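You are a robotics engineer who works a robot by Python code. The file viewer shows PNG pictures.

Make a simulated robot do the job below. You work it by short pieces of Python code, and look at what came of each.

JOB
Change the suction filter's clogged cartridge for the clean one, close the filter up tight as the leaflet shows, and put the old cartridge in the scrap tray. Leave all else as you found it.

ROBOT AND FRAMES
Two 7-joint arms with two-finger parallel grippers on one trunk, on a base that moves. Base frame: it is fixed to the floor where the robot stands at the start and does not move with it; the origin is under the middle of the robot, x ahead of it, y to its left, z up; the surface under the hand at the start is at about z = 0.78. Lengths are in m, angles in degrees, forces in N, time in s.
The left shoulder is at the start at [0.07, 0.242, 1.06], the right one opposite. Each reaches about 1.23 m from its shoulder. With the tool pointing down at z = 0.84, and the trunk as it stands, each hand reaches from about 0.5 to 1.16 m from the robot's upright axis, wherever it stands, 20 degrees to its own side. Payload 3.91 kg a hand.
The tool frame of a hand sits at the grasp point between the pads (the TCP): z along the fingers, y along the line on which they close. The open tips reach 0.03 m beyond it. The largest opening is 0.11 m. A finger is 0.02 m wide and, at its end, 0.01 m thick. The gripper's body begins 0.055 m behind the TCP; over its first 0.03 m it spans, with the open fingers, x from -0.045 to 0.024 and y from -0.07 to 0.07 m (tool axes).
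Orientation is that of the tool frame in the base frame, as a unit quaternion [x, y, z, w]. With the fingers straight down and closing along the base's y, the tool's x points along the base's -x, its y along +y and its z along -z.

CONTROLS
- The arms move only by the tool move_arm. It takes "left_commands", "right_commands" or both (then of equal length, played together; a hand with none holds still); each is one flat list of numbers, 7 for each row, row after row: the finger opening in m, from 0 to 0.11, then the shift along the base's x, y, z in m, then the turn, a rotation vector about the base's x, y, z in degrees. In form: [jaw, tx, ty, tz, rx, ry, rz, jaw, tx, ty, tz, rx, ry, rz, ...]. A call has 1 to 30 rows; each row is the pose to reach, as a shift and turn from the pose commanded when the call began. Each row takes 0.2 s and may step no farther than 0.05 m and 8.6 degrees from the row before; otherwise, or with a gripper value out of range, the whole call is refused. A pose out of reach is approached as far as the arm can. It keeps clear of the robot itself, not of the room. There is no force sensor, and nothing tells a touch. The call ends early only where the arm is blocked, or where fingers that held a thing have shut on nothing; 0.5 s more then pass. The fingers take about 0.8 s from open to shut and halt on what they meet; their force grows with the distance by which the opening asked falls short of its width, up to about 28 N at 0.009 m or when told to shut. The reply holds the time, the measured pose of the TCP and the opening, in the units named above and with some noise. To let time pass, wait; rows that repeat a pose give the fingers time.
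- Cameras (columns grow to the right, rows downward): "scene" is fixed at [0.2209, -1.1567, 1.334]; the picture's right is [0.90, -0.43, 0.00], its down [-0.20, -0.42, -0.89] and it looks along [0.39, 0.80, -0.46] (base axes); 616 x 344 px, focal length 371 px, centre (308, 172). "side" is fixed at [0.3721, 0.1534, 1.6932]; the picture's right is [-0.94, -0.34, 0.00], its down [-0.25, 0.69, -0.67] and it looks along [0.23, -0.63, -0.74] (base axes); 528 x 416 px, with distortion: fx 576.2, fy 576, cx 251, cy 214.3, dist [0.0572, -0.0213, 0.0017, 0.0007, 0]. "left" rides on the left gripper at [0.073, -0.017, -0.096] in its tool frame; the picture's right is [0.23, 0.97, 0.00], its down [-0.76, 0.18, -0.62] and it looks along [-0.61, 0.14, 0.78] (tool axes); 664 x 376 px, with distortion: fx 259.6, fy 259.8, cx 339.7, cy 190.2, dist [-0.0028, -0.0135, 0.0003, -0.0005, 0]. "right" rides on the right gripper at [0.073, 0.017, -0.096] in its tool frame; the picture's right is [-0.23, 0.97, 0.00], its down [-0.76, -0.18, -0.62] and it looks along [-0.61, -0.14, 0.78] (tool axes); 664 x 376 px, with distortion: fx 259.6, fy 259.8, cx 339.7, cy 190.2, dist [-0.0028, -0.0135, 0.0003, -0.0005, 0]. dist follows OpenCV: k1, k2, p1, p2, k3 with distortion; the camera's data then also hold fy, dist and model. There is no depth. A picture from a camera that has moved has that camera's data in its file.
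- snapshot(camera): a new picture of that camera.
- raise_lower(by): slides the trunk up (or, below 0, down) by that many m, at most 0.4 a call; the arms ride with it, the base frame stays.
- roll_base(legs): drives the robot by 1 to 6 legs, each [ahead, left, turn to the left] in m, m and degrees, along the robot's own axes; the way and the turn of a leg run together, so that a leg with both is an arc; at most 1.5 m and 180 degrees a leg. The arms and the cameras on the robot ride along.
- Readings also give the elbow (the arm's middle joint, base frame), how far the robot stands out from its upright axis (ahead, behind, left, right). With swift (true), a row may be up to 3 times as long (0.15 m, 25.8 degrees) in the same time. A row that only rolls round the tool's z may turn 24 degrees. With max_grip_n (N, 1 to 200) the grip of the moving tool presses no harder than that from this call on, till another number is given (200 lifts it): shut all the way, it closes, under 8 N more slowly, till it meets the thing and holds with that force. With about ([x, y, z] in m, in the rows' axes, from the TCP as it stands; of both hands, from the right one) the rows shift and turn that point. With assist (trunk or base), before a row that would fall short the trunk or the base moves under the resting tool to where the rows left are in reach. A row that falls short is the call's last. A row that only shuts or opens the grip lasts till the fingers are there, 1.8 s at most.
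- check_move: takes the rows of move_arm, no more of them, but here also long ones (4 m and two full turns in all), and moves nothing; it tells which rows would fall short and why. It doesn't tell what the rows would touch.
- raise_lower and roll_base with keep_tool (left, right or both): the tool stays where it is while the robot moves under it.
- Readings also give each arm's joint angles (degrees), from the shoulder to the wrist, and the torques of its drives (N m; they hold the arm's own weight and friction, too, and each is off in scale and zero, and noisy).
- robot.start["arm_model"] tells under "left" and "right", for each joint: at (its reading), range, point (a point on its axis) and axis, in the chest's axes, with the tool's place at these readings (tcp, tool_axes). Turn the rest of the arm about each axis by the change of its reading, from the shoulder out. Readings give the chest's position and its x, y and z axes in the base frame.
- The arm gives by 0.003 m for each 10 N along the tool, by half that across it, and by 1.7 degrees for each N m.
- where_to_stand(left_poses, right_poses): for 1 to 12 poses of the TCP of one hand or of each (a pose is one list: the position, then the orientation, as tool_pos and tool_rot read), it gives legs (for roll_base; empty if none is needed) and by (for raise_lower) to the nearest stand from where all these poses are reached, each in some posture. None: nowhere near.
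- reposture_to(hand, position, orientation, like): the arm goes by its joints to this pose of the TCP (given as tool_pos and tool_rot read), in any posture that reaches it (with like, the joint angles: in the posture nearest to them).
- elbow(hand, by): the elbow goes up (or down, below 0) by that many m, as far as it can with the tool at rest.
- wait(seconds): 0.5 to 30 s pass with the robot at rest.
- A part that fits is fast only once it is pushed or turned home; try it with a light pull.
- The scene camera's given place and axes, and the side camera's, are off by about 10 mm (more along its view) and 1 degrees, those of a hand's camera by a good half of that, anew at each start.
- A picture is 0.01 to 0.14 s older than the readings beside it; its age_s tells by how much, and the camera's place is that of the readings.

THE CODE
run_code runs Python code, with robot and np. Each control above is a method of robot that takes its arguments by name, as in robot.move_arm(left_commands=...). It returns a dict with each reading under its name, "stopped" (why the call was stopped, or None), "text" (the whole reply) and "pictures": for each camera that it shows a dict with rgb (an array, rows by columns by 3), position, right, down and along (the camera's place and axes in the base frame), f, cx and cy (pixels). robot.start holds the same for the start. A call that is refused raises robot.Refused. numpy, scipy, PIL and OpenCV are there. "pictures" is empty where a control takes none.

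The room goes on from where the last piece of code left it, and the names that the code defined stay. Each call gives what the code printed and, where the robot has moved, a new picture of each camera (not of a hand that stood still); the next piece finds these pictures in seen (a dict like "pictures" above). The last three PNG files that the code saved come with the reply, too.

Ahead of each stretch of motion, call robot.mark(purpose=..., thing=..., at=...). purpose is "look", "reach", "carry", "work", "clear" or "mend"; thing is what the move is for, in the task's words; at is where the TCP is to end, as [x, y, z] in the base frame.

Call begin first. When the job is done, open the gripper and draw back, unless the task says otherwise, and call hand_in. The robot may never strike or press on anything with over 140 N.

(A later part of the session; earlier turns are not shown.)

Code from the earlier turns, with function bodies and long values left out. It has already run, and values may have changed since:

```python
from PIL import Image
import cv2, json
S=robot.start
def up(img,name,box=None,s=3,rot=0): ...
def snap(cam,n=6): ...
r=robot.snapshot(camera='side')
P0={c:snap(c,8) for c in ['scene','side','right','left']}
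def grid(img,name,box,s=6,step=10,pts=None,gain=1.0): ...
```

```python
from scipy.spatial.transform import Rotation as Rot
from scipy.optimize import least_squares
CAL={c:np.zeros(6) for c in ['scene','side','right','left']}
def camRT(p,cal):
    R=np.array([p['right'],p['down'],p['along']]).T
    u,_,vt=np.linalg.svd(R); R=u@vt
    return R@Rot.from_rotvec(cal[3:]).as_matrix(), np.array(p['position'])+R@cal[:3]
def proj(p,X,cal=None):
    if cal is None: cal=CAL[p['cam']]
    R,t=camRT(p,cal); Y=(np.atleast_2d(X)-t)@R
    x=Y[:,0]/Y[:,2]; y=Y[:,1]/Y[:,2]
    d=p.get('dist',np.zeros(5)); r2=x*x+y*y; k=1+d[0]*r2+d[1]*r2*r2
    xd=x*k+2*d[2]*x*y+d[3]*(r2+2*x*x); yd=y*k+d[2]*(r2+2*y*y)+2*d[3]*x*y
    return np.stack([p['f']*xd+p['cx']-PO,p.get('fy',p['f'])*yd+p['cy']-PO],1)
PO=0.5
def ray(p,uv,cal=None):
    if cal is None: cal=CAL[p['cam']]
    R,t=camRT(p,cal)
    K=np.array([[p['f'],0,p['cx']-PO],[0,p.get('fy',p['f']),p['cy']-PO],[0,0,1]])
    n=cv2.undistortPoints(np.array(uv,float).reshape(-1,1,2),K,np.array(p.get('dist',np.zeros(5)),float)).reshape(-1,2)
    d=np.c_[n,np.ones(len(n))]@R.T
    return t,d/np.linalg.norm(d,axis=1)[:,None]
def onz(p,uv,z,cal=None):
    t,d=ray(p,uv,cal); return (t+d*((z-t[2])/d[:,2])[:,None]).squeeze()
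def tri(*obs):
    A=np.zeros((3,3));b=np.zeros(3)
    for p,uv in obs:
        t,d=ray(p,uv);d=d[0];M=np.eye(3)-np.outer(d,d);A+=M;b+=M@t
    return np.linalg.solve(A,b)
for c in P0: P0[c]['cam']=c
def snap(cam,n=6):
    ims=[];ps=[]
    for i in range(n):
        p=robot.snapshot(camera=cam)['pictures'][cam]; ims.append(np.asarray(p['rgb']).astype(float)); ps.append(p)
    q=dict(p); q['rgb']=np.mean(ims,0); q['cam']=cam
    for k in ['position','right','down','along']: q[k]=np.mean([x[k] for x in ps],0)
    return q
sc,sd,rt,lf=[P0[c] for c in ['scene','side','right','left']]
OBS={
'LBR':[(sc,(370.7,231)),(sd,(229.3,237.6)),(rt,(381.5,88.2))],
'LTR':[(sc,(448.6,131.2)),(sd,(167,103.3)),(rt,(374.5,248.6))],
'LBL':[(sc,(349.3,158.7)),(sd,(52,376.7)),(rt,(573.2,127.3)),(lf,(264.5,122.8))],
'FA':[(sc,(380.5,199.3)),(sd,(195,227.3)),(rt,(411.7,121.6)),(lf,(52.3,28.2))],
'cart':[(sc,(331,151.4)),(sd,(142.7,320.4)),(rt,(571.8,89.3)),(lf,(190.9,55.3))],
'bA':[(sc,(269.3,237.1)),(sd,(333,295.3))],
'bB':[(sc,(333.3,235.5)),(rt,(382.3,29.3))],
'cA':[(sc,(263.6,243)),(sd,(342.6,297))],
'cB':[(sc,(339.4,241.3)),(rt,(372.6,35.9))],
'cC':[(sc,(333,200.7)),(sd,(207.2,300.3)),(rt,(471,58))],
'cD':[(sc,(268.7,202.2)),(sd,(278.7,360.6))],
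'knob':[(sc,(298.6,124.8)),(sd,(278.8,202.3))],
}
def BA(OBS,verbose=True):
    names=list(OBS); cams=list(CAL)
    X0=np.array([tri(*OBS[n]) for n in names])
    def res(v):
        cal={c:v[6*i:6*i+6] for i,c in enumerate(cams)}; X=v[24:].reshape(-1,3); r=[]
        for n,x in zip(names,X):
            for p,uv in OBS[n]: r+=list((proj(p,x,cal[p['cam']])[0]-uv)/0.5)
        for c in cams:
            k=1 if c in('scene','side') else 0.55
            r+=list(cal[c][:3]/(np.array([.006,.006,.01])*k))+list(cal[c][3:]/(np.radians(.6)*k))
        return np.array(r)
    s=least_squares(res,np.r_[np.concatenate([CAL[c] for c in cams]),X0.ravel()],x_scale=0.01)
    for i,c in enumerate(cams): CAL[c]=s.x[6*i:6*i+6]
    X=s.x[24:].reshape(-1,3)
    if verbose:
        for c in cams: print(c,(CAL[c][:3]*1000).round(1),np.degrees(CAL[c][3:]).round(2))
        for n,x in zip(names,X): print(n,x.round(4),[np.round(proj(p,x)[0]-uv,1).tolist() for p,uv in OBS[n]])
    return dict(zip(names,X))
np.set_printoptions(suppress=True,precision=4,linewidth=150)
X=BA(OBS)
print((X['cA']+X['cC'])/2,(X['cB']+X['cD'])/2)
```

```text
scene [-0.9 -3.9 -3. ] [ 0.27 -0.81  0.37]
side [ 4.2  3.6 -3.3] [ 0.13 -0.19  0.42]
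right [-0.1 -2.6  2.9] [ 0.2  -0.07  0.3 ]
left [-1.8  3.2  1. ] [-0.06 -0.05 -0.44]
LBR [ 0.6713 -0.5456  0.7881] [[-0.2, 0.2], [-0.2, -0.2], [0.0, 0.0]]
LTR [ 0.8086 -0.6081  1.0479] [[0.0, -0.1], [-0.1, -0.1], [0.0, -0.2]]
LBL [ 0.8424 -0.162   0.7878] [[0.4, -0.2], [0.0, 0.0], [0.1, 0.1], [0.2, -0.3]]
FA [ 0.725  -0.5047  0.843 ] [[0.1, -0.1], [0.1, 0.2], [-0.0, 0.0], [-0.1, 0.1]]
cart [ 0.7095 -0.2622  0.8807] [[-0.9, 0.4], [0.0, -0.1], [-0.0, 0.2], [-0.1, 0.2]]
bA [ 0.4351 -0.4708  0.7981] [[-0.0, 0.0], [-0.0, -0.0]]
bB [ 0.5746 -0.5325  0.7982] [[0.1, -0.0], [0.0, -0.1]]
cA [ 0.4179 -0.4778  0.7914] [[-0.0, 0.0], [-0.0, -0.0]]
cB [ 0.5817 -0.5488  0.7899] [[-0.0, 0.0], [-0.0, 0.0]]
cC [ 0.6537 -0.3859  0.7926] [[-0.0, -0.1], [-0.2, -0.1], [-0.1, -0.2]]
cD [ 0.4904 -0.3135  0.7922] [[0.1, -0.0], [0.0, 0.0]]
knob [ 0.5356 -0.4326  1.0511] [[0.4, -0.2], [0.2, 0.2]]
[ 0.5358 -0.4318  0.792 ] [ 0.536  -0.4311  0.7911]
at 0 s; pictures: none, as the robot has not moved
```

```python
AX=np.array([0.5357,-0.4319])
def circ(c,r,z,n=72):
    a=np.linspace(0,2*np.pi,n,endpoint=False); return np.c_[c[0]+r*np.cos(a),c[1]+r*np.sin(a),np.full(n,z)]
def fitcirc(obs,c0,r0,z0,fixc=False,fixz=False):
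    def res(v):
        c=c0 if fixc else v[:2]; z=z0 if fixz else v[3]; r=[]
        for p,uvs in obs:
            Q=np.atleast_2d(onz(p,uvs,z)); d=Q[:,:2]-c; n=np.linalg.norm(d,axis=1)
            r+=list((n-v[2])*1000)
        return np.array(r)
    s=least_squares(res,np.r_[c0,r0,z0],x_scale=0.01); return s.x, s.fun.round(1)
print('bowl top',fitcirc([(sd,[(238.3,226),(317.7,226),(278,255),(250,246.5),(306,246.7),(250,205.3),(305,204.6)]),(sc,[(271.7,147),(299,157.3),(285,137.5),(313,137),(280,154.5),(320,153.7)])],AX,.06,1.0))
print('boss top',fitcirc([(sd,[(266,216.5),(290.7,216.5),(278.3,225)]),(sc,[(290.7,137.5),(307.5,137.5),(299,140.7)])],AX,.02,1.02))
print('boss bot',fitcirc([(sd,[(266,224),(290.3,224),(278,233.2)]),(sc,[(290.7,145),(307.7,145),(299,148.2)])],AX,.02,1.02))
print('base rim',fitcirc([(sd,[(235.8,279),(316.6,279),(277,311),(250,303.6),(300,305)]),(sc,[(271.4,200),(329.8,199),(299.5,214.3)])],AX,.07,.85))
print('cart top',fitcirc([(sd,[(114.7,324),(170.7,317),(147,297),(138,345)]),(lf,[(159.8,44),(221.3,66),(181,22.7),(200,85.6)]),(rt,[(603.6,75),(586,59),(558,117.7),(541.3,101)])],X['cart'][:2],.04,.88))
print('cart hole',fitcirc([(sd,[(126.3,323),(158.8,318),(145,306.6),(140.5,334.2)]),(lf,[(173.5,49),(207.8,61),(185.5,37),(195.5,73.3)]),(rt,[(554.5,97),(590,81),(580,73),(564,105.7)])],X['cart'][:2],.02,.88))
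print('cart bot',fitcirc([(sd,[(147,374.5),(176.6,350),(131,369),(170,364.5)]),(lf,[(239.5,48),(210,15.6),(230,26.5)]),(rt,[(510,82),(548,46),(522,58.5)]),(sc,[(331,187.3),(340,185)])],X['cart'][:2],.04,.78))
kn=[(266,200.7),(279,193),(291.2,198.3),(288.5,209.7),(274,212)]
Q=onz(sd,kn,1.049); print(Q, Q.mean(0)); d=Q[:,:2]-Q[:,:2].mean(0); print(np.linalg.norm(d,axis=1),np.degrees(np.arctan2(d[:,1],d[:,0])))
for n,o in dict(t1=[(sc,(386,240)),(sd,(253.5,196.5)),(rt,(333,95))],t2=[(sc,(450,236)),(sd,(204,166.5)),(rt,(325,165))],t3=[(sc,(487,291.5)),(sd,(253,129)),(rt,(244,156))],t4=[(sc,(409,297)),(sd,(302,156)),(rt,(237,82))]).items(): print(n,tri(*o))
print('table',onz(sd,[(477,243),(327,415),(269,119)],.782),onz(sc,[(190,343),(248,141)],.782))
pts=np.vstack([np.c_[np.tile(AX,(31,1)),np.linspace(.78,1.08,31)]])
grid(sc['rgb'],'a.png',(280,112,320,155),22,step=5,pts=proj(sc,pts),gain=1.8)
grid(sd['rgb'],'b.png',(255,185,300,240),18,step=5,pts=proj(sd,pts),gain=1.8)
```

```text
bowl top (array([ 0.5357, -0.433 ,  0.0631,  0.9993]), array([ 0.8,  0. , -0.9,  0.7, -1.1, -0.9,  0.2,  1.1, -0.7,  0.7, -1. , -0.1,  1. ]))
boss top (array([ 0.5355, -0.4326,  0.0193,  1.0201]), array([ 0.5, -0.1, -0.4,  0.3, -0.4,  0.2]))
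boss bot (array([ 0.5353, -0.4321,  0.0195,  1.0017]), array([ 0. , -0.2, -0.2,  0.3, -0. ,  0.1]))
base rim (array([ 0.5356, -0.433 ,  0.0721,  0.8587]), array([-0.3, -0.1, -0.6,  1. , -0.8,  0.7, -0.2,  0.2]))
cart top (array([ 0.7099, -0.262 ,  0.0453,  0.8812]), array([-0.9,  0.6, -0.1, -0.2,  0.1,  0.8, -0.8, -0.3,  0.1, -0.1,  0.7,  0. ]))
cart hole (array([ 0.7098, -0.2621,  0.0258,  0.8813]), array([ 0.3,  0.6,  0.2,  0.1, -0.4, -0.2,  0.1,  0. , -0. ,  0. , -0.5, -0.2]))
cart bot (array([ 0.7095, -0.2616,  0.045 ,  0.7837]), array([-0.1,  0.7,  0.2,  0.5, -0.2, -0.3, -0.1,  0.8, -0. , -1.4,  0.7, -0.8]))
[[ 0.5564 -0.4315  1.049 ]
 [ 0.5425 -0.454   1.049 ]
 [ 0.5211 -0.4493  1.049 ]
 [ 0.5179 -0.4248  1.049 ]
 [ 0.5373 -0.4129  1.049 ]] [ 0.5351 -0.4345  1.049 ]
[0.0216 0.0209 0.0203 0.0197 0.0217] [   8.0855  -69.1035 -133.3113  150.3933   84.0331]
t1 [ 0.6494 -0.6341  0.83  ]
t2 [ 0.7843 -0.6855  0.8307]
t3 [ 0.7242 -0.8404  0.8318]
t4 [ 0.5891 -0.788   0.8302]
table [[ 0.1943 -0.7038  0.782 ]
 [ 0.3895 -0.2538  0.782 ]
 [ 0.7193 -0.9482  0.782 ]] [[ 0.215  -0.6723  0.782 ]
 [ 0.5769  0.1657  0.782 ]]
at 0 s; pictures: a.png, b.png
```

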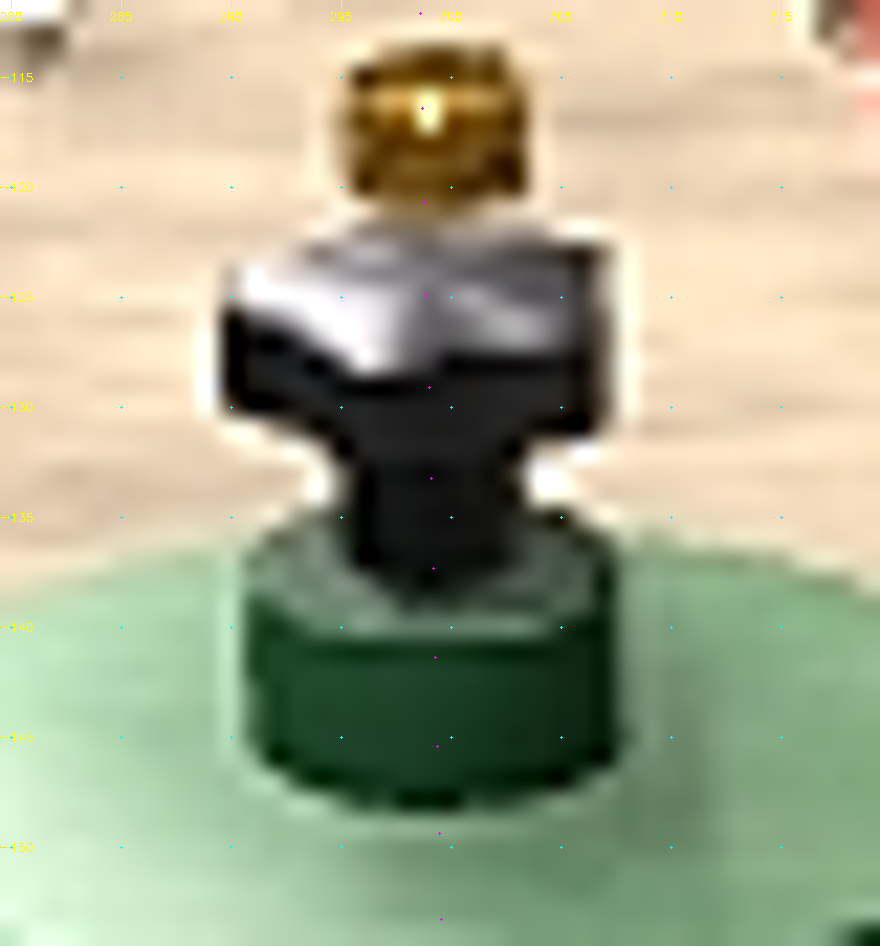

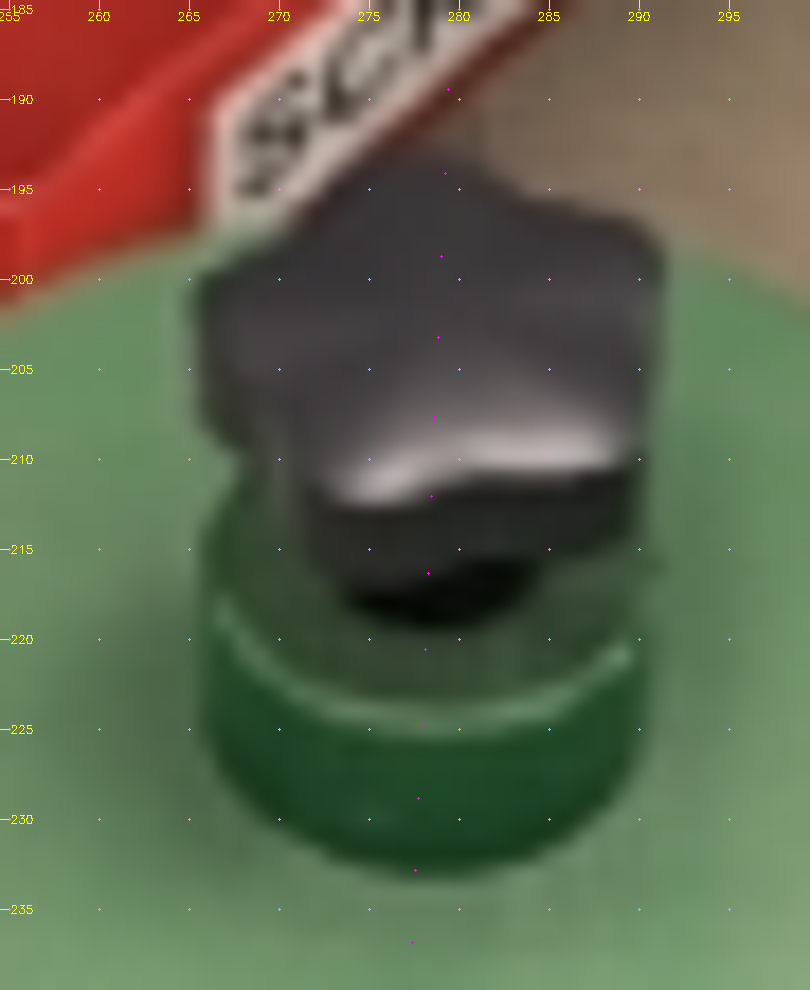

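```python
R0=Rot.from_quat([0,1,0,0])
def RY(psi): return Rot.from_euler('z',psi,degrees=True)*R0
CMD=dict(p=np.array(S['right_tool_pos'],float),psi=0.0,g=0.11)
def chk(wps):
    rows=[]
    for p,psi in wps: rows+= [0.08]+list(np.array(p)-CMD['p'])+[0,0,psi-CMD['psi']]
    try:
        r=robot.check_move(right_commands=[float(x) for x in rows]); print(r['text']); return r
    except robot.Refused as e: print('refused',e)
r=chk([((*AX,1.12),-100),((*AX,1.055),-100)]); print(r.keys())
chk([((*AX,1.12),-130),((*AX,1.055),-130),((*AX,1.055),0),((*AX,1.055),100),((*AX,1.055),179)])
chk([((*AX,1.12),0),((*AX,1.035),0),((*AX,1.27),0)])
chk([((0.42,-0.65,1.25),0),((0.42,-0.65,0.98),0)])
chk([((0.50,-0.22,1.1),0),((0.50,-0.22,0.815),0)])
chk([((0.36,-0.56,1.1),0),((0.36,-0.56,0.815),0)])
q=lambda psi:[float(x) for x in RY(psi).as_quat()]
print(robot.where_to_stand(right_poses=[[.536,-.432,1.28]+q(0),[.536,-.432,.93]+q(0),[.42,-.66,1.28]+q(0),[.42,-.66,.97]+q(0),[.687,-.737,.88]+q(0),[.71,-.262,.88]+q(0),[.5,-.22,.815]+q(0)])['text'])
```

```text
every row is in reach
dict_keys(['stopped', 'text', 'every row is in reach', 'pictures'])
right hand would fall short: row 2 (row 2: joint 3, 7 at its end (1 is at the shoulder); short by 0.033 m and 1.0 degrees; another posture of the arm reaches the last pose; with assist the robot looks for a place from which the rows are in reach)
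every row is in reach
right hand would fall short: row 1, 2 (row 1: joint 1, 6 at its end (1 is at the shoulder); short by 0.132 m and 0.0 degrees; another posture of the arm reaches the last pose; with assist the robot looks for a place from which the rows are in reach)
every row is in reach
right hand would fall short: row 1, 2 (row 1: joint 1, 6 at its end (1 is at the shoulder); short by 0.182 m and 0.0 degrees; another posture of the arm reaches the last pose; with assist the robot looks for a place from which the rows are in reach)
legs: []
by: 0.0
at 0 s; pictures: scene, side
```

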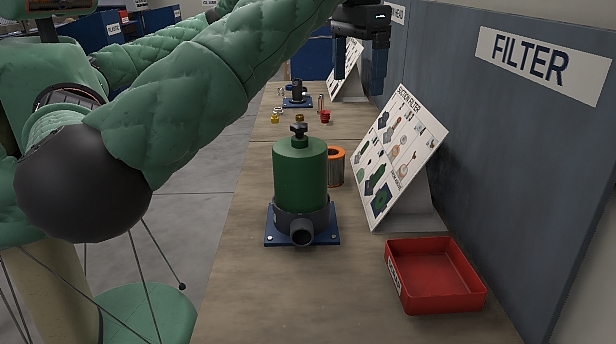

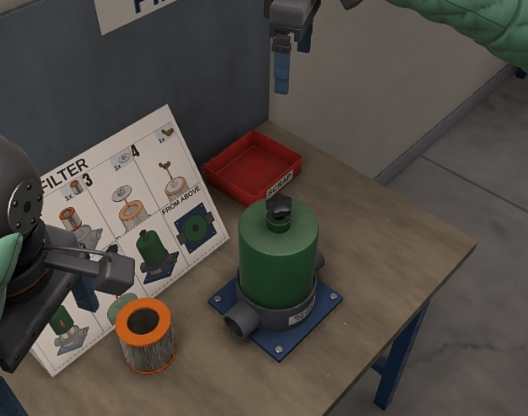

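```python
AM=S['arm_model']
def fk(side,q,chest=None):
    m=AM[side]; R=np.eye(3); t=np.zeros(3); pts=[]
    for i in range(7):
        a=np.array(m['axis'][i]);a/=np.linalg.norm(a); p=np.array(m['point'][i]); pts.append(R@p+t)
        Ri=Rot.from_rotvec(a*np.radians(q[i]-m['at'][i])).as_matrix()
        t=R@(p-Ri@p)+t; R=R@Ri
    return R@np.array(m['tcp'])+t, R@np.array(m['tool_axes']).T, np.array(pts)
CH=np.array(S['chest position'])
def ik(side,p,psi,dz,q0=None):
    m=AM[side]; rg=np.array(m['range']); mid=rg.mean(1); hw=(rg[:,1]-rg[:,0])/2
    tgt=np.array(p)-CH-[0.011,0,dz-0.014]; Rt=RY(psi).as_matrix()
    def res(q):
        P,R,_=fk(side,q)
        return np.r_[(P-tgt)*1000,Rot.from_matrix(R@Rt.T).as_rotvec()*300,(((q-mid)/hw)**4)[:6]*1.0]
    s=least_squares(res,np.array(m['at'] if q0 is None else q0),max_nfev=60)
    return s.x, fk(side,s.x)[2][3]+CH+[0,0,dz]
for dz in [0,0.15,0.3]:
    print('dz',dz)
    for p in [(.536,-.432,1.27),(.536,-.432,1.055),(.536,-.432,.93),(.42,-.66,1.27),(.42,-.66,.97),(.687,-.737,.88),(.71,-.262,.88),(.5,-.22,.815),(.36,-.56,.815)]:
        q_,e=ik('right',p,0,dz); print(p,q_.round(0),e.round(2))
```

```text
dz 0
(0.536, -0.432, 1.27) [ 147.   69. -108.  112.  123. -115.   47.] [ 0.2  -0.74  1.24]
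(0.536, -0.432, 1.055) [ 122.   80. -100.  127.  108. -104.   49.] [ 0.18 -0.77  1.13]
(0.536, -0.432, 0.93) [100.  84. -92. 131.  97. -96.  48.] [ 0.17 -0.78  1.08]
(0.42, -0.66, 1.27) [ 131.   89.  -80.  107.  111. -137.   28.] [ 0.1  -0.78  1.1 ]
(0.42, -0.66, 0.97) [ 44. 119. -47. 125. 108. -80.  12.] [-0.08 -0.73  1.25]
(0.687, -0.737, 0.88) [ 91.  82. -90.  91.  90. -92.   9.] [ 0.18 -0.77  1.07]
(0.71, -0.262, 0.88) [ 100.   55. -101.  114.   95.  -85.   58.] [ 0.4  -0.67  1.12]
(0.5, -0.22, 0.815) [  93.   61. -100.  141.   86.  -84.   79.] [ 0.36 -0.7   1.07]
(0.36, -0.56, 0.815) [ 46. 116. -66. 140.  90. -67.  28.] [-0.07 -0.74  1.22]
dz 0.15
(0.536, -0.432, 1.27) [ 131.   78. -103.  123.  113. -108.   49.] [ 0.19 -0.76  1.31]
(0.536, -0.432, 1.055) [ 95.  84. -90. 132.  95. -94.  48.] [ 0.16 -0.78  1.22]
(0.536, -0.432, 0.93) [ 72.  83. -82. 131.  83. -84.  48.] [ 0.17 -0.78  1.19]
(0.42, -0.66, 1.27) [ 39. 124. -30. 118. 120. -90.   8.] [-0.09 -0.7   1.45]
(0.42, -0.66, 0.97) [ 43. 114. -61. 126.  95. -67.  16.] [-0.05 -0.75  1.36]
(0.687, -0.737, 0.88) [ 68.  81. -79.  89.  87. -80.   8.] [ 0.19 -0.77  1.18]
(0.71, -0.262, 0.88) [ 83.  54. -96. 112.  82. -81.  58.] [ 0.41 -0.66  1.17]
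(0.5, -0.22, 0.815) [ 70.  60. -96. 136.  67. -81.  78.] [ 0.35 -0.69  1.11]
(0.36, -0.56, 0.815) [ 29. 107. -69. 135.  72. -53.  37.] [ 0.02 -0.77  1.33]
dz 0.3
(0.536, -0.432, 1.27) [108.  83. -95. 130. 101. -99.  48.] [ 0.17 -0.77  1.39]
(0.536, -0.432, 1.055) [ 68.  83. -81. 131.  80. -82.  48.] [ 0.17 -0.78  1.33]
(0.536, -0.432, 0.93) [ 51.  79. -77. 126.  69. -74.  49.] [ 0.18 -0.77  1.28]
(0.42, -0.66, 1.27) [ 44. 119. -47. 125. 108. -80.  12.] [-0.08 -0.73  1.55]
(0.42, -0.66, 0.97) [ 27. 107. -63. 122.  84. -53.  22.] [ 0.03 -0.77  1.48]
(0.687, -0.737, 0.88) [ 50.  75. -72.  83.  83. -69.   7.] [ 0.21 -0.76  1.26]
(0.71, -0.262, 0.88) [ 66.  52. -90. 106.  71. -76.  57.] [ 0.4  -0.64  1.22]
(0.5, -0.22, 0.815) [  66.   55. -109.  126.   55.  -69.   80.] [ 0.38 -0.67  1.22]
(0.36, -0.56, 0.815) [ 42.  94. -93. 125.  58. -48.  43.] [ 0.07 -0.79  1.36]
at 0 s; pictures: none, as the robot has not moved
```

```python
LOG=[]
def rep(r):
    p=np.array(r['right_tool_pos']); R=Rot.from_quat(r['right_tool_rot']); e=(R*RY(CMD['psi']).inv()).as_rotvec(degrees=True)
    LOG.append((dict(CMD),r['clock'],p,e,r['right_grip_width'],r['right_joint angles'],r['right_joint torques']))
    print('t',r['clock'],'stop',r['stopped'],'cmd',CMD['p'].round(4),round(CMD['psi'],1),'err mm',((p-CMD['p'])*1000).round(1),'rot err',e.round(2),'grip',r['right_grip_width'],'\n   q',r['right_joint angles'],'tq',r['right_joint torques'])
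def play(rows,**kw):
    # rows: absolute (g,x,y,z,psi)
    global LAST
    rows=[np.array(r,float) for r in rows]
    while rows:
        ch=rows[:30]; rows=rows[30:]; flat=[]
        for r in ch: flat+=[r[0],*(r[1:4]-CMD['p']),0,0,r[4]-CMD['psi']]
        res=robot.move_arm(right_commands=[float(x) for x in flat],**kw)
        CMD.update(p=ch[-1][1:4].copy(),psi=float(ch[-1][4]),g=float(ch[-1][0])); LAST=res
        if res['stopped']: print(res['text']); rep(res); raise RuntimeError('stopped')
    rep(res); return res
def path(wps,step=0.04,astep=8.0,blend=0.03,ease=True):
    # wps: absolute (g,x,y,z,psi); corners are rounded, ends eased
    W=np.array([[CMD['g'],*CMD['p'],CMD['psi']]]+[list(w) for w in wps],float)
    pts=[W[0]]
    for i in range(1,len(W)-1):
        a,b,c=W[i-1],W[i],W[i+1]
        fa=min(.5,blend/max(1e-6,np.linalg.norm((b-a)[1:4]))); fc=min(.5,blend/max(1e-6,np.linalg.norm((c-b)[1:4])))
        s=b+(a-b)*fa; e=b+(c-b)*fc
        for t in np.linspace(0,1,9): pts.append((1-t)**2*s+2*t*(1-t)*b+t*t*e)
    pts.append(W[-1]); pts=np.array(pts); d=np.diff(pts,axis=0)
    L=np.maximum(np.maximum(np.linalg.norm(d[:,1:4],axis=1)/step,abs(d[:,4])/astep),1e-6); s=np.r_[0,np.cumsum(L)]
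    n=int(np.ceil(s[-1]+(1 if ease and s[-1]>1.5 else 0))); w=np.ones(max(n,1))
    if ease and s[-1]>1.5: w[0]=w[-1]=0.5
    u=np.cumsum(w)/w.sum()*s[-1]
    return [np.array([np.interp(x,s,pts[:,k]) for k in range(5)]) for x in u]
def mark(purpose,thing,at): robot.mark(purpose=purpose,thing=thing,at=[float(x) for x in at])
mark('reach','star knob of the suction filter',(*AX,1.056))
r=robot.raise_lower(by=0.25,keep_tool='both'); print(r['text']); rep(r)
chk([((*AX,1.11),-118),((*AX,1.055),-118)])
```

```text
clock: 4.4
left_tool_pos: [0.6412, -0.0383, 1.2244]
left_tool_rot: [0.0, 1.0, 0.001, 0.0]
left_grip_width: 0.1103
left_joint angles: [88.3, 26.3, -75.3, 113.4, -86.2, 103.3, -92.7]
left_joint torques: [50.85, 4.03, 9.94, -0.09, 0.13, -0.22, 0.66]
left_elbow: [0.5688, 0.4496, 1.2992]
right_tool_pos: [0.5767, -0.6044, 1.1999]
right_tool_rot: [0.0, 1.0, 0.0, -0.001]
right_grip_width: 0.11
right_joint angles: [139.1, 89.9, -128.9, 115.7, 94.2, -98.9, 26.1]
right_joint torques: [20.96, -25.84, 16.17, -0.56, 0.34, -0.37, 0.02]
right_elbow: [0.1067, -0.7845, 1.3167]
trunk travel left (down, up): [-0.755, 0.185]
robot x, y, heading: [0.0033, -0.0012, -0.1]
stands out: [0.69, 0.27, 0.528, 0.868]
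chest position: [0.0105, -0.0053, 1.3068]
chest axes: [[1.0, 0.0, -0.0079], [0.0, 1.0, 0.0039], [0.0079, -0.0039, 1.0]]
t 4.4 stop None cmd [ 0.5758 -0.6048  1.1996] 0.0 err mm [0.9 0.4 0.3] rot err [0.   0.11 0.  ] grip 0.11 
   q [139.1, 89.9, -128.9, 115.7, 94.2, -98.9, 26.1] tq [20.96, -25.84, 16.17, -0.56, 0.34, -0.37, 0.02]
every row is in reach
at 4 s; pictures: scene, side
```

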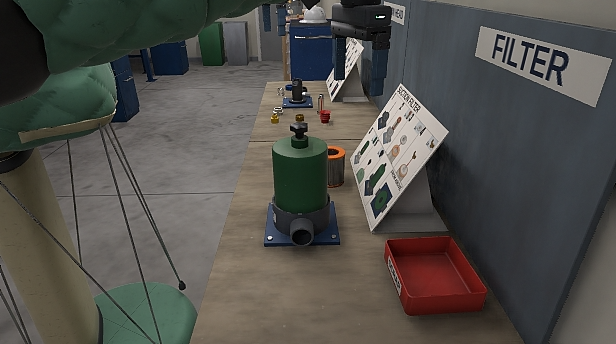

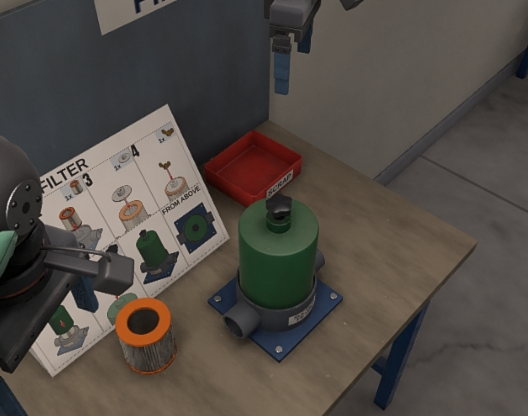

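```python
rt2=snap('right')
play(path([(0.065,0.5355,-0.4325,1.10,-118)],step=.04,astep=8.4))
h1=snap('right'); s1=snap('scene'); d1=snap('side')
grid(h1['rgb'],'a.png',(0,0,664,376),2,step=20,pts=proj(h1,np.vstack([circ(AX,.063,1.0),circ(AX,.021,1.05),np.array(list(X.values()))])),gain=1.3)
grid(h1['rgb'],'b.png',(250,40,450,200),7,pts=proj(h1,np.vstack([circ(AX,.063,1.0),circ(AX,.021,1.05),np.array(list(X.values()))])),gain=1.6)
```

```text
t 9.2 stop None cmd [ 0.5355 -0.4325  1.1   ] -118.0 err mm [-1.2  1.9  3.4] rot err [0.04 0.16 0.16] grip 0.0642 
   q [122.2, 82.5, -125.2, 132.3, 90.4, -84.8, 166.5] tq [22.92, -14.45, 14.51, 0.15, 0.07, -0.43, -0.02]
at 9 s; pictures: scene, right, side, a.png, b.png
```

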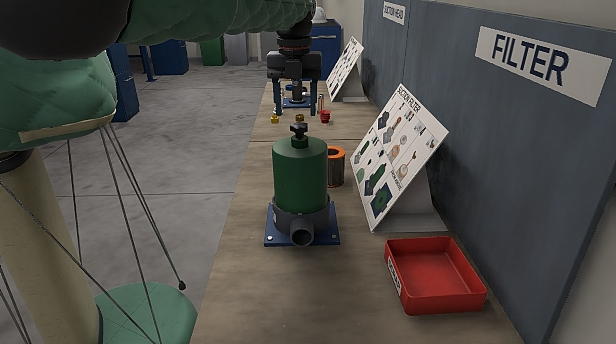

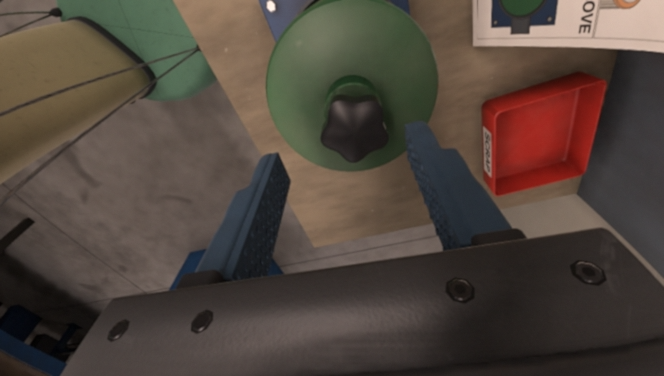

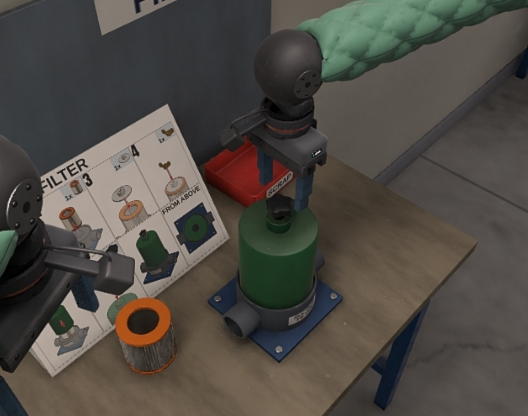

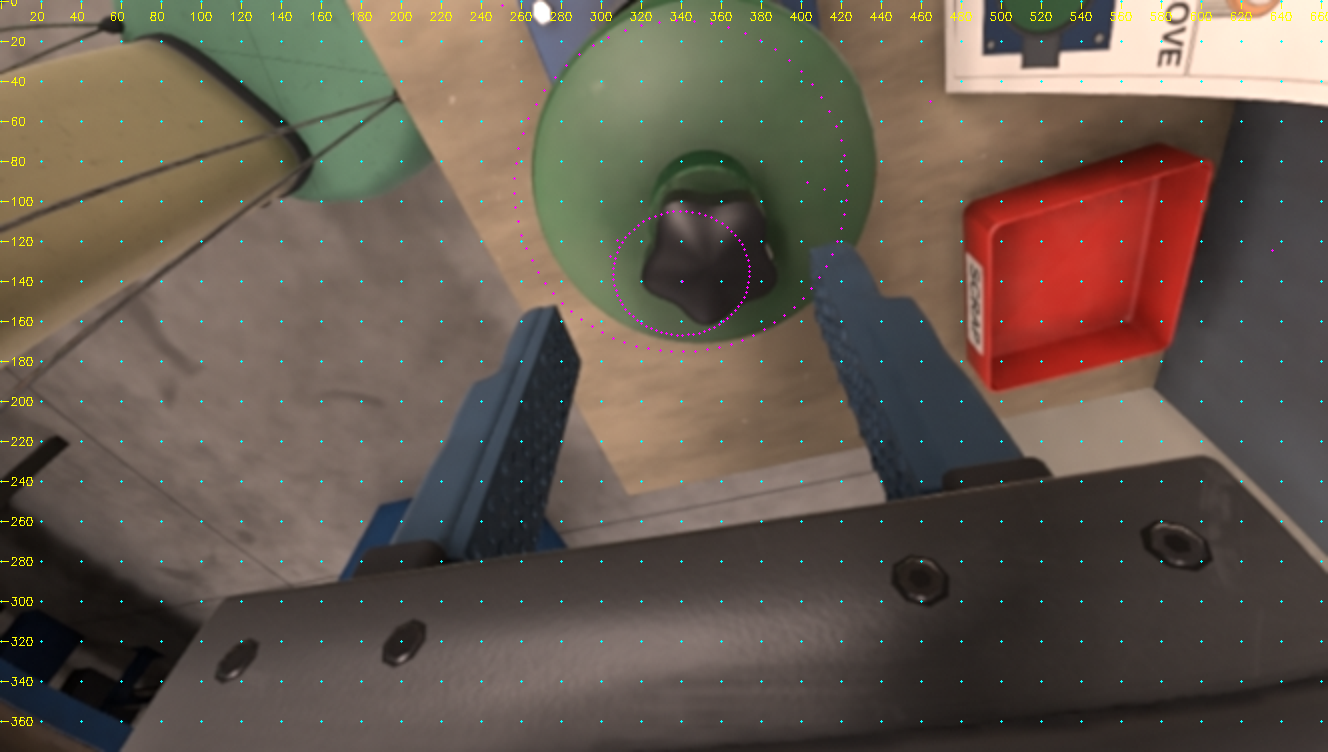

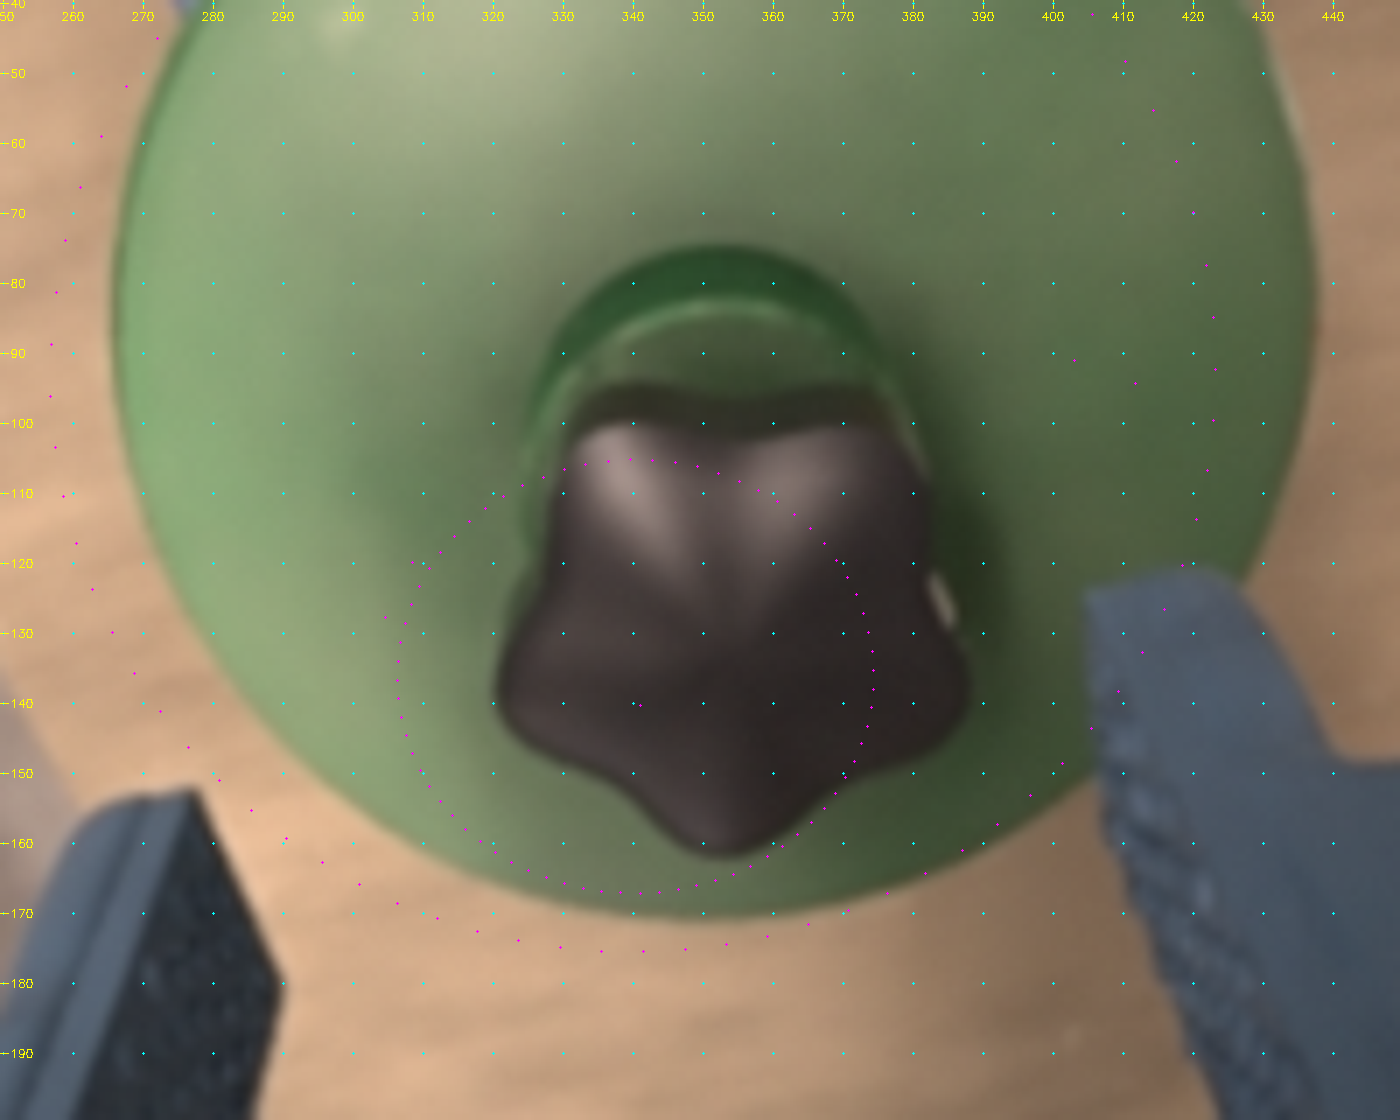

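```python
grid(h1['rgb'],'a.png',(250,0,620,260),4,gain=1.4)
grid(s1['rgb'],'b.png',(262,70,332,150),14,step=5,gain=1.6)
grid(d1['rgb'],'c.png',(240,105,490,255),6,gain=1.6)
print(h1['position'],h1['right'],h1['down'],h1['along'])
for i in range(5): print(robot.snapshot(camera='right')['pictures']['right']['position'])
```

```text
[ 0.5842 -0.3755  1.1997] [ 0.7545 -0.6563 -0.0008] [-0.5137 -0.5914  0.6216] [-0.4085 -0.4686 -0.7833]
[ 0.5842 -0.3755  1.1997]
[ 0.5842 -0.3755  1.1997]
[ 0.5842 -0.3755  1.1997]
[ 0.5842 -0.3755  1.1997]
[ 0.5842 -0.3755  1.1997]
at 9 s; pictures: a.png, b.png, c.png
```

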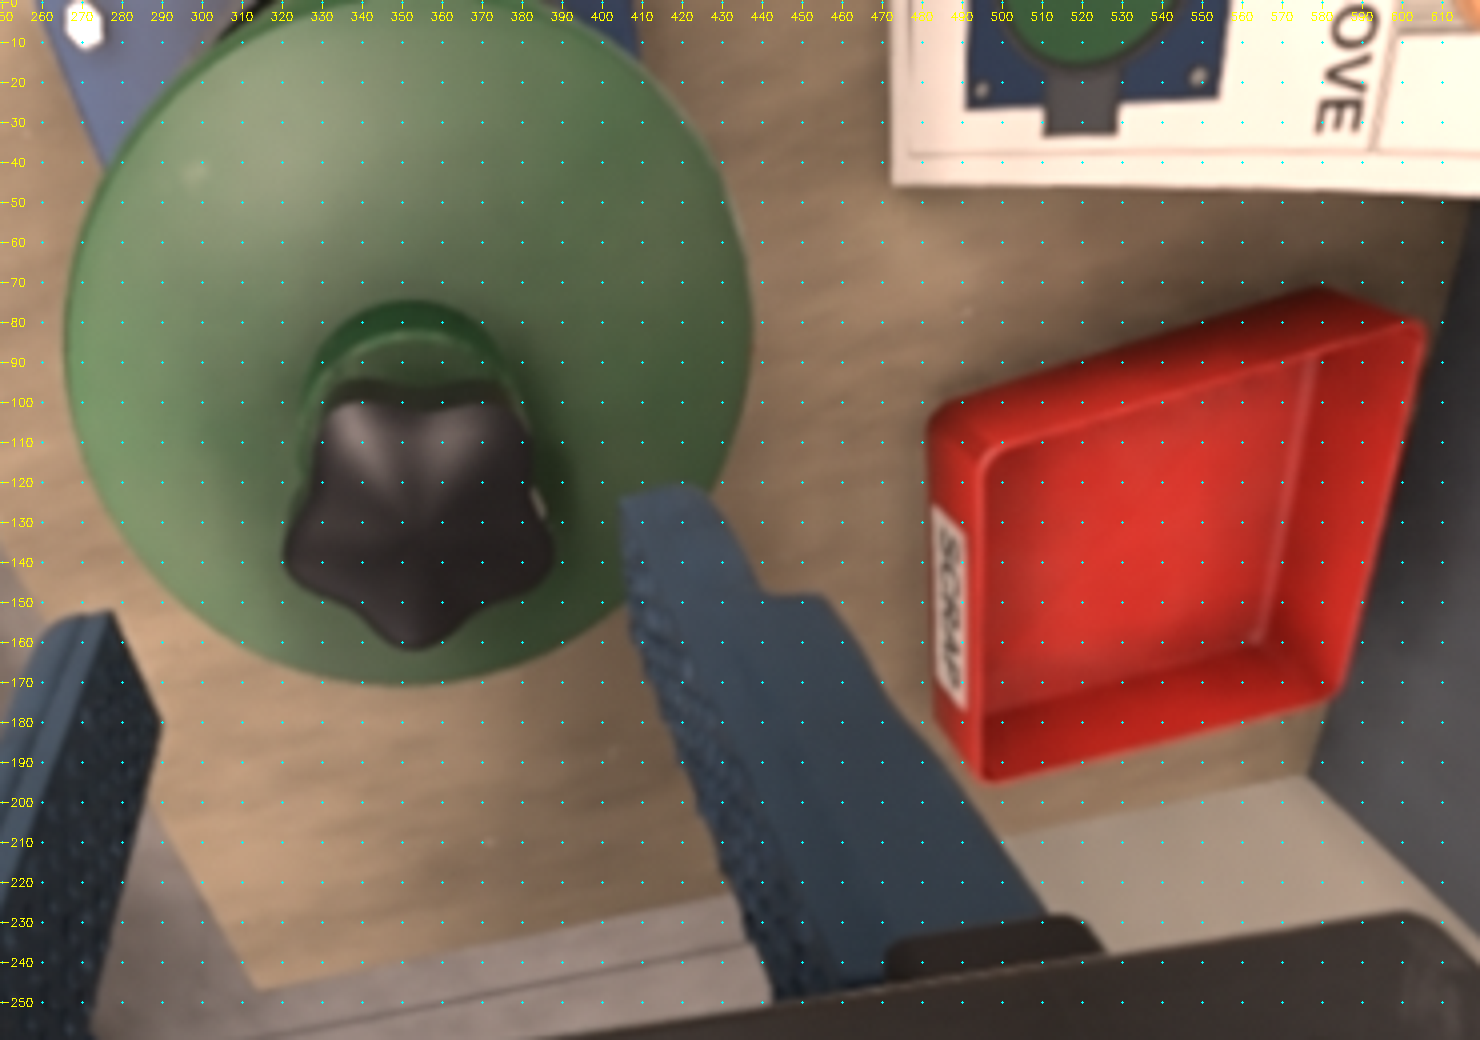

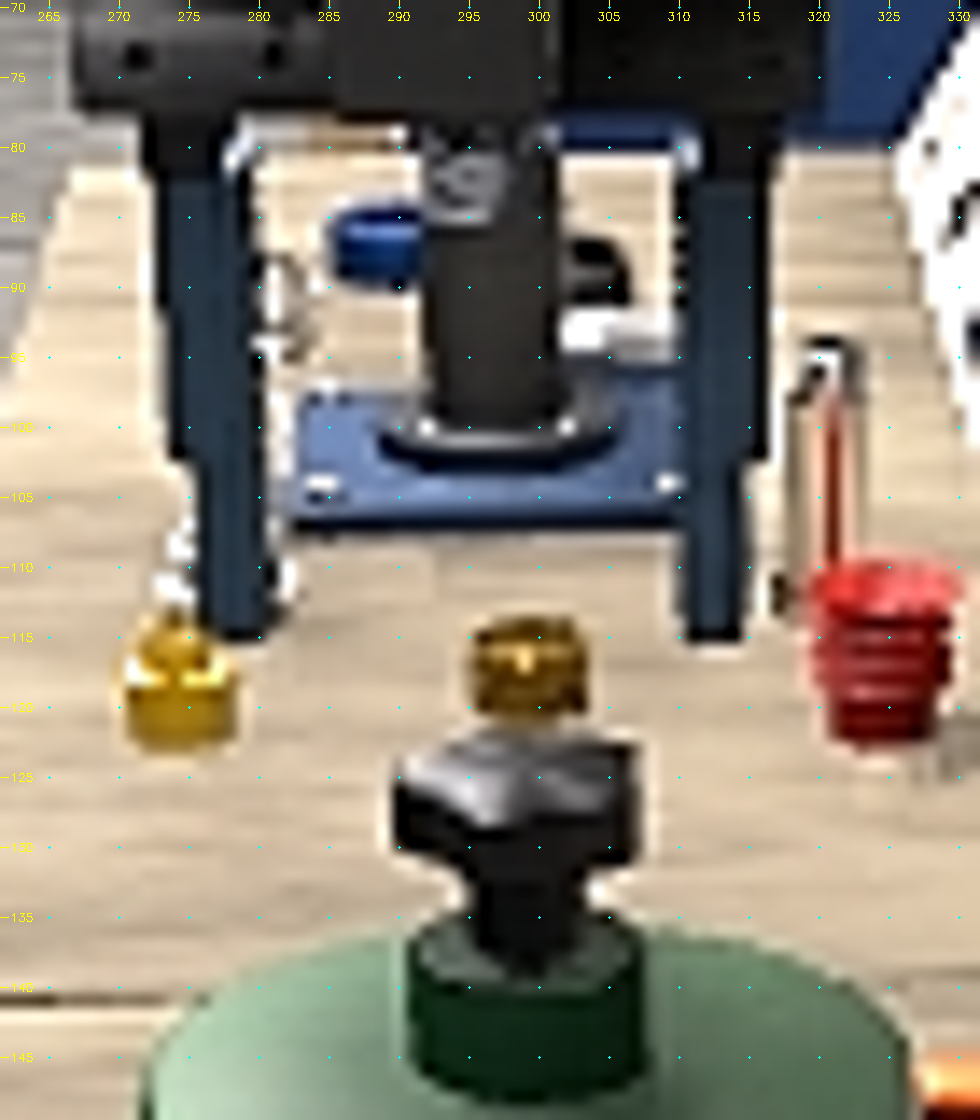

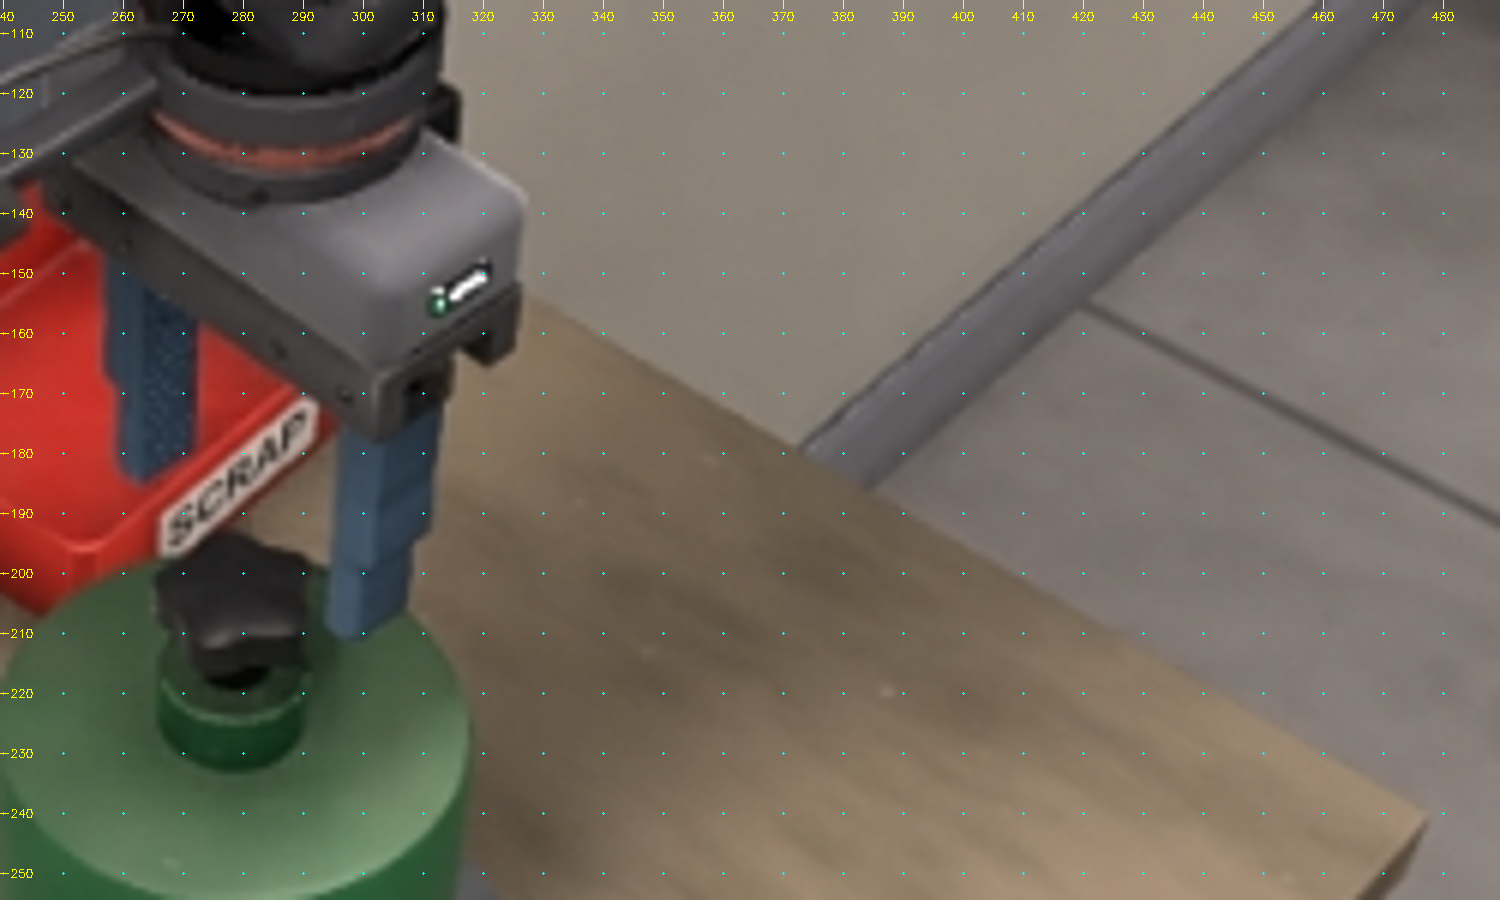

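```python
Mr=np.array([[-0.2268,0.9739,0],[-0.7634,-0.177,-0.6212],[-0.6047,-0.1417,0.7837]]).T
u,_,vt=np.linalg.svd(Mr); Mr=u@vt; Mt=np.array([0.073,0.017,-0.096])
def toolof(h):
    R,t=camRT(h,np.zeros(6)); Rt=R@Mr.T; return Rt, t-Rt@Mt
for h in (rt,rt2,h1):
    R_,t_=toolof(h); print(t_,(Rot.from_matrix(R_)*R0.inv()).as_rotvec(degrees=True))
print(LAST['right_tool_pos'],LAST['right_tool_rot'])
OBS['knob'].append((h1,(354,130)))
OBS['LBR'].append((h1,(472.4,45.7)))
OBS['bD']=[(sd,(278.3,348.5)),(h1,(270.4,5.8))]
OBS['T1']=[(sd,(477.3,240.5)),(h1,(313.7,246.8))]
OBS['T2']=[(sd,(268.5,119)),(h1,(576.3,193)),(rt,(206.3,152.5))]
OBS['FA1']=[(sd,(202,201.7)),(h1,(490.8,27)),(rt,(392.5,101.7)),(sc,(375,218.7))]
OBS['FA2']=[(sd,(173.5,221.5)),(lf,(59.3,55.7)),(sc,(385.6,181.3))]
OBS['FA1']=[(sd,(216.4,232.3)),(h1,(490.8,27)),(rt,(392.5,101.7)),(sc,(375,218.7))]
OBS['FA3']=[(sd,(202,201.7)),(h1,(554.2,24)),(rt,(391.6,135)),(sc,(392,196)),(lf,(13.7,29))]
# (picture, hand picture at that time, opening, sx, sy, uv)
FING=[(h1,h1,.0642,1,-1,(277.7,152)),(h1,h1,.0642,-1,-1,(290.3,180)),(h1,h1,.0642,1,1,(404.3,123.8)),
(rt,rt,.11,1,-1,(238,161)),(rt,rt,.11,-1,-1,(252.7,188)),(rt,rt,.11,1,1,(452.5,112)),
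(s1,h1,.0642,-1,-1,(280.6,115.3)),(s1,h1,.0642,-1,1,(310.1,115.4)),
(d1,h1,.0642,1,1,(264,185.3)),(d1,h1,.0642,-1,1,(271.6,180)),(d1,h1,.0642,1,-1,(293.7,208.5))]
CIRC={'bowl':[[.536,-.433,.063,1.0],[(sd,[(238.3,226),(317.7,226),(278,255),(250,246.5),(306,246.7),(250,205.3),(305,204.6)]),(sc,[(271.7,147),(299,157.3),(285,137.5),(313,137),(280,154.5),(320,153.7)]),
 (h1,[(265.4,85),(437.7,80),(350,171.2),(300,156.5),(400,154),(280,134),(280,34.5),(420,25)]),(rt,[(492,59.8),(445.5,5),(560,27),(530,48.5),(455,41)])]]}
def BA2(verbose=True):
    global FP
    names=list(OBS); cams=list(CAL); cn=list(CIRC)
    X0=np.array([tri(*OBS[n]) for n in names]); N=24+3*len(names)
    def fpt(f,fp):
        R_,t_=toolof(f[1]); return t_+R_@np.array([f[3]*fp[0]+fp[3],f[4]*(f[2]/2+fp[2]),fp[1]])
    def res(v):
        cal={c:v[6*i:6*i+6] for i,c in enumerate(cams)}; X=v[24:N].reshape(-1,3); fp=v[N:N+4]; C=v[N+4:].reshape(-1,4); r=[]
        for n,x in zip(names,X):
            for p,uv in OBS[n]: r+=list((proj(p,x,cal[p['cam']])[0]-uv)/0.5)
        for f in FING: r+=list((proj(f[0],fpt(f,fp),cal[f[0]['cam']])[0]-f[5])/0.7)
        for n,c in zip(cn,C):
            for p,uvs in CIRC[n][1]:
                Q=np.atleast_2d(onz(p,uvs,c[3],cal[p['cam']])); r+=list((np.linalg.norm(Q[:,:2]-c[:2],axis=1)-c[2])/(0.0007 if p['cam']=='right' else .0015))
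        r+=list((fp-[.01,.03,0,0])/[.001,.001,.001,.0007])
        for c in cams:
            k=1 if c in('scene','side') else 0.55
            r+=list(cal[c][:3]/(np.array([.007,.007,.012])*k))+list(cal[c][3:]/(np.radians(.7)*k))
        return np.array(r)
    s=least_squares(res,np.r_[np.concatenate([CAL[c] for c in cams]),X0.ravel(),.01,.03,0,0,np.ravel([CIRC[n][0] for n in cn])],x_scale=0.01,loss='soft_l1',f_scale=1.5)
    for i,c in enumerate(cams): CAL[c]=s.x[6*i:6*i+6]
    X=s.x[24:N].reshape(-1,3); FP=s.x[N:N+4]
    for n,c in zip(cn,s.x[N+4:].reshape(-1,4)): CIRC[n][0]=c; print('circ',n,c)
    for c in cams: print(c,(CAL[c][:3]*1000).round(1),np.degrees(CAL[c][3:]).round(2))
    print('FP',FP,[np.round(proj(f[0],fpt(f,FP))[0]-f[5],1).tolist() for f in FING])
    if verbose:
        for n,x in zip(names,X): print(n,x.round(4),[np.round(proj(p,x)[0]-uv,1).tolist() for p,uv in OBS[n]])
    return dict(zip(names,X))
X=BA2()
print((X['cA']+X['cC'])/2,(X['cB']+X['cD'])/2)
Q=onz(h1,[(320.5,140),(334.5,101.5),(374,102),(388.3,139),(352.7,162.3)],X['knob'][2]-.002); print(Q.mean(0)); d=Q[:,:2]-Q[:,:2].mean(0); print(np.linalg.norm(d,axis=1),np.degrees(np.arctan2(d[:,1],d[:,0]))%72)
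```

```text
[ 0.5777 -0.6058  1.1995] [-0.0335  0.0078 -0.    ]
[ 0.5765 -0.6052  1.2005] [ 0.0971 -0.1276  0.0191]
[ 0.535  -0.4321  1.1037] [  -0.0448    0.0045 -117.9104]
[0.5343, -0.4306, 1.1034] [0.856, 0.516, -0.001, -0.001]
circ bowl [ 0.5415 -0.4356  0.064   0.9976]
scene [ 1.1 -3.2 -3.2] [ 0.19 -0.53  0.51]
side [-1.9  4.1  1.3] [ 0.29 -0.06  0.49]
right [-1.3 -0.6  8.6] [ 0.15 -0.3   0.44]
left [-4.2  5.5  4.4] [-0.12 -0.25 -0.51]
FP [0.0094 0.03   0.0007 0.0002] [[-0.0, -0.3], [-0.0, 0.1], [-0.3, 0.1], [-0.4, -0.4], [0.3, -0.4], [0.1, 1.2], [-0.2, 0.1], [0.0, 0.1], [-1.0, 0.1], [0.4, -0.5], [0.1, -0.1]]
LBR [ 0.6759 -0.5499  0.7865] [[-0.3, 0.2], [0.2, -0.3], [-0.1, -0.0], [0.1, -0.3]]
LTR [ 0.8136 -0.6123  1.0454] [[-0.1, 0.2], [0.1, 0.1], [0.0, 0.2]]
LBL [ 0.8492 -0.1666  0.7842] [[0.3, 0.2], [-0.1, -0.0], [0.2, 0.1], [-0.0, -0.4]]
FA [ 0.7299 -0.5092  0.8415] [[0.0, -0.1], [0.3, -0.1], [-0.0, 0.2], [0.2, -0.1]]
cart [ 0.7155 -0.2666  0.8776] [[-1.1, 0.7], [0.2, -0.2], [0.1, 0.1], [-0.0, 0.4]]
bA [ 0.4403 -0.4739  0.7965] [[0.0, -0.0], [0.0, 0.0]]
bB [ 0.5796 -0.5362  0.7965] [[0.2, -0.0], [0.0, -0.1]]
cA [ 0.4231 -0.4808  0.7899] [[0.0, -0.0], [0.0, 0.0]]
cB [ 0.5867 -0.5525  0.7882] [[-0.0, 0.0], [-0.0, 0.0]]
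cC [ 0.6594 -0.3901  0.7902] [[-0.0, 0.1], [-0.3, -0.2], [-0.0, -0.2]]
cD [ 0.4961 -0.3167  0.7903] [[-0.0, 0.0], [-0.0, -0.0]]
knob [ 0.5414 -0.4351  1.0489] [[0.4, -0.1], [-0.1, 0.3], [-0.0, 0.1]]
bD [ 0.5026 -0.3357  0.7956] [[0.2, -0.0], [0.0, -0.1]]
T1 [ 0.1989 -0.7141  0.78  ] [[-0.0, 0.0], [0.0, 0.1]]
T2 [ 0.7238 -0.9476  0.7848] [[-0.2, 0.0], [-0.3, 0.1], [0.0, 0.3]]
FA1 [ 0.6975 -0.5357  0.809 ] [[0.2, 0.2], [0.0, -0.1], [-0.3, 0.0], [0.0, -0.3]]
FA2 [ 0.7617 -0.4833  0.8728] [[-0.2, 0.4], [-0.2, -0.1], [0.2, -0.1]]
FA3 [ 0.731  -0.5508  0.873 ] [[-0.0, -0.2], [-0.3, -0.0], [0.0, 0.1], [0.1, 0.0], [-0.1, 0.1]]
[ 0.5412 -0.4354  0.79  ] [ 0.5414 -0.4346  0.7892]
[ 0.5407 -0.4361  1.0469]
[0.0215 0.0211 0.0204 0.0222 0.0227] [11.8542  9.835  16.7096 15.4831 12.3471]
at 9 s; pictures: none, as the robot has not moved
```

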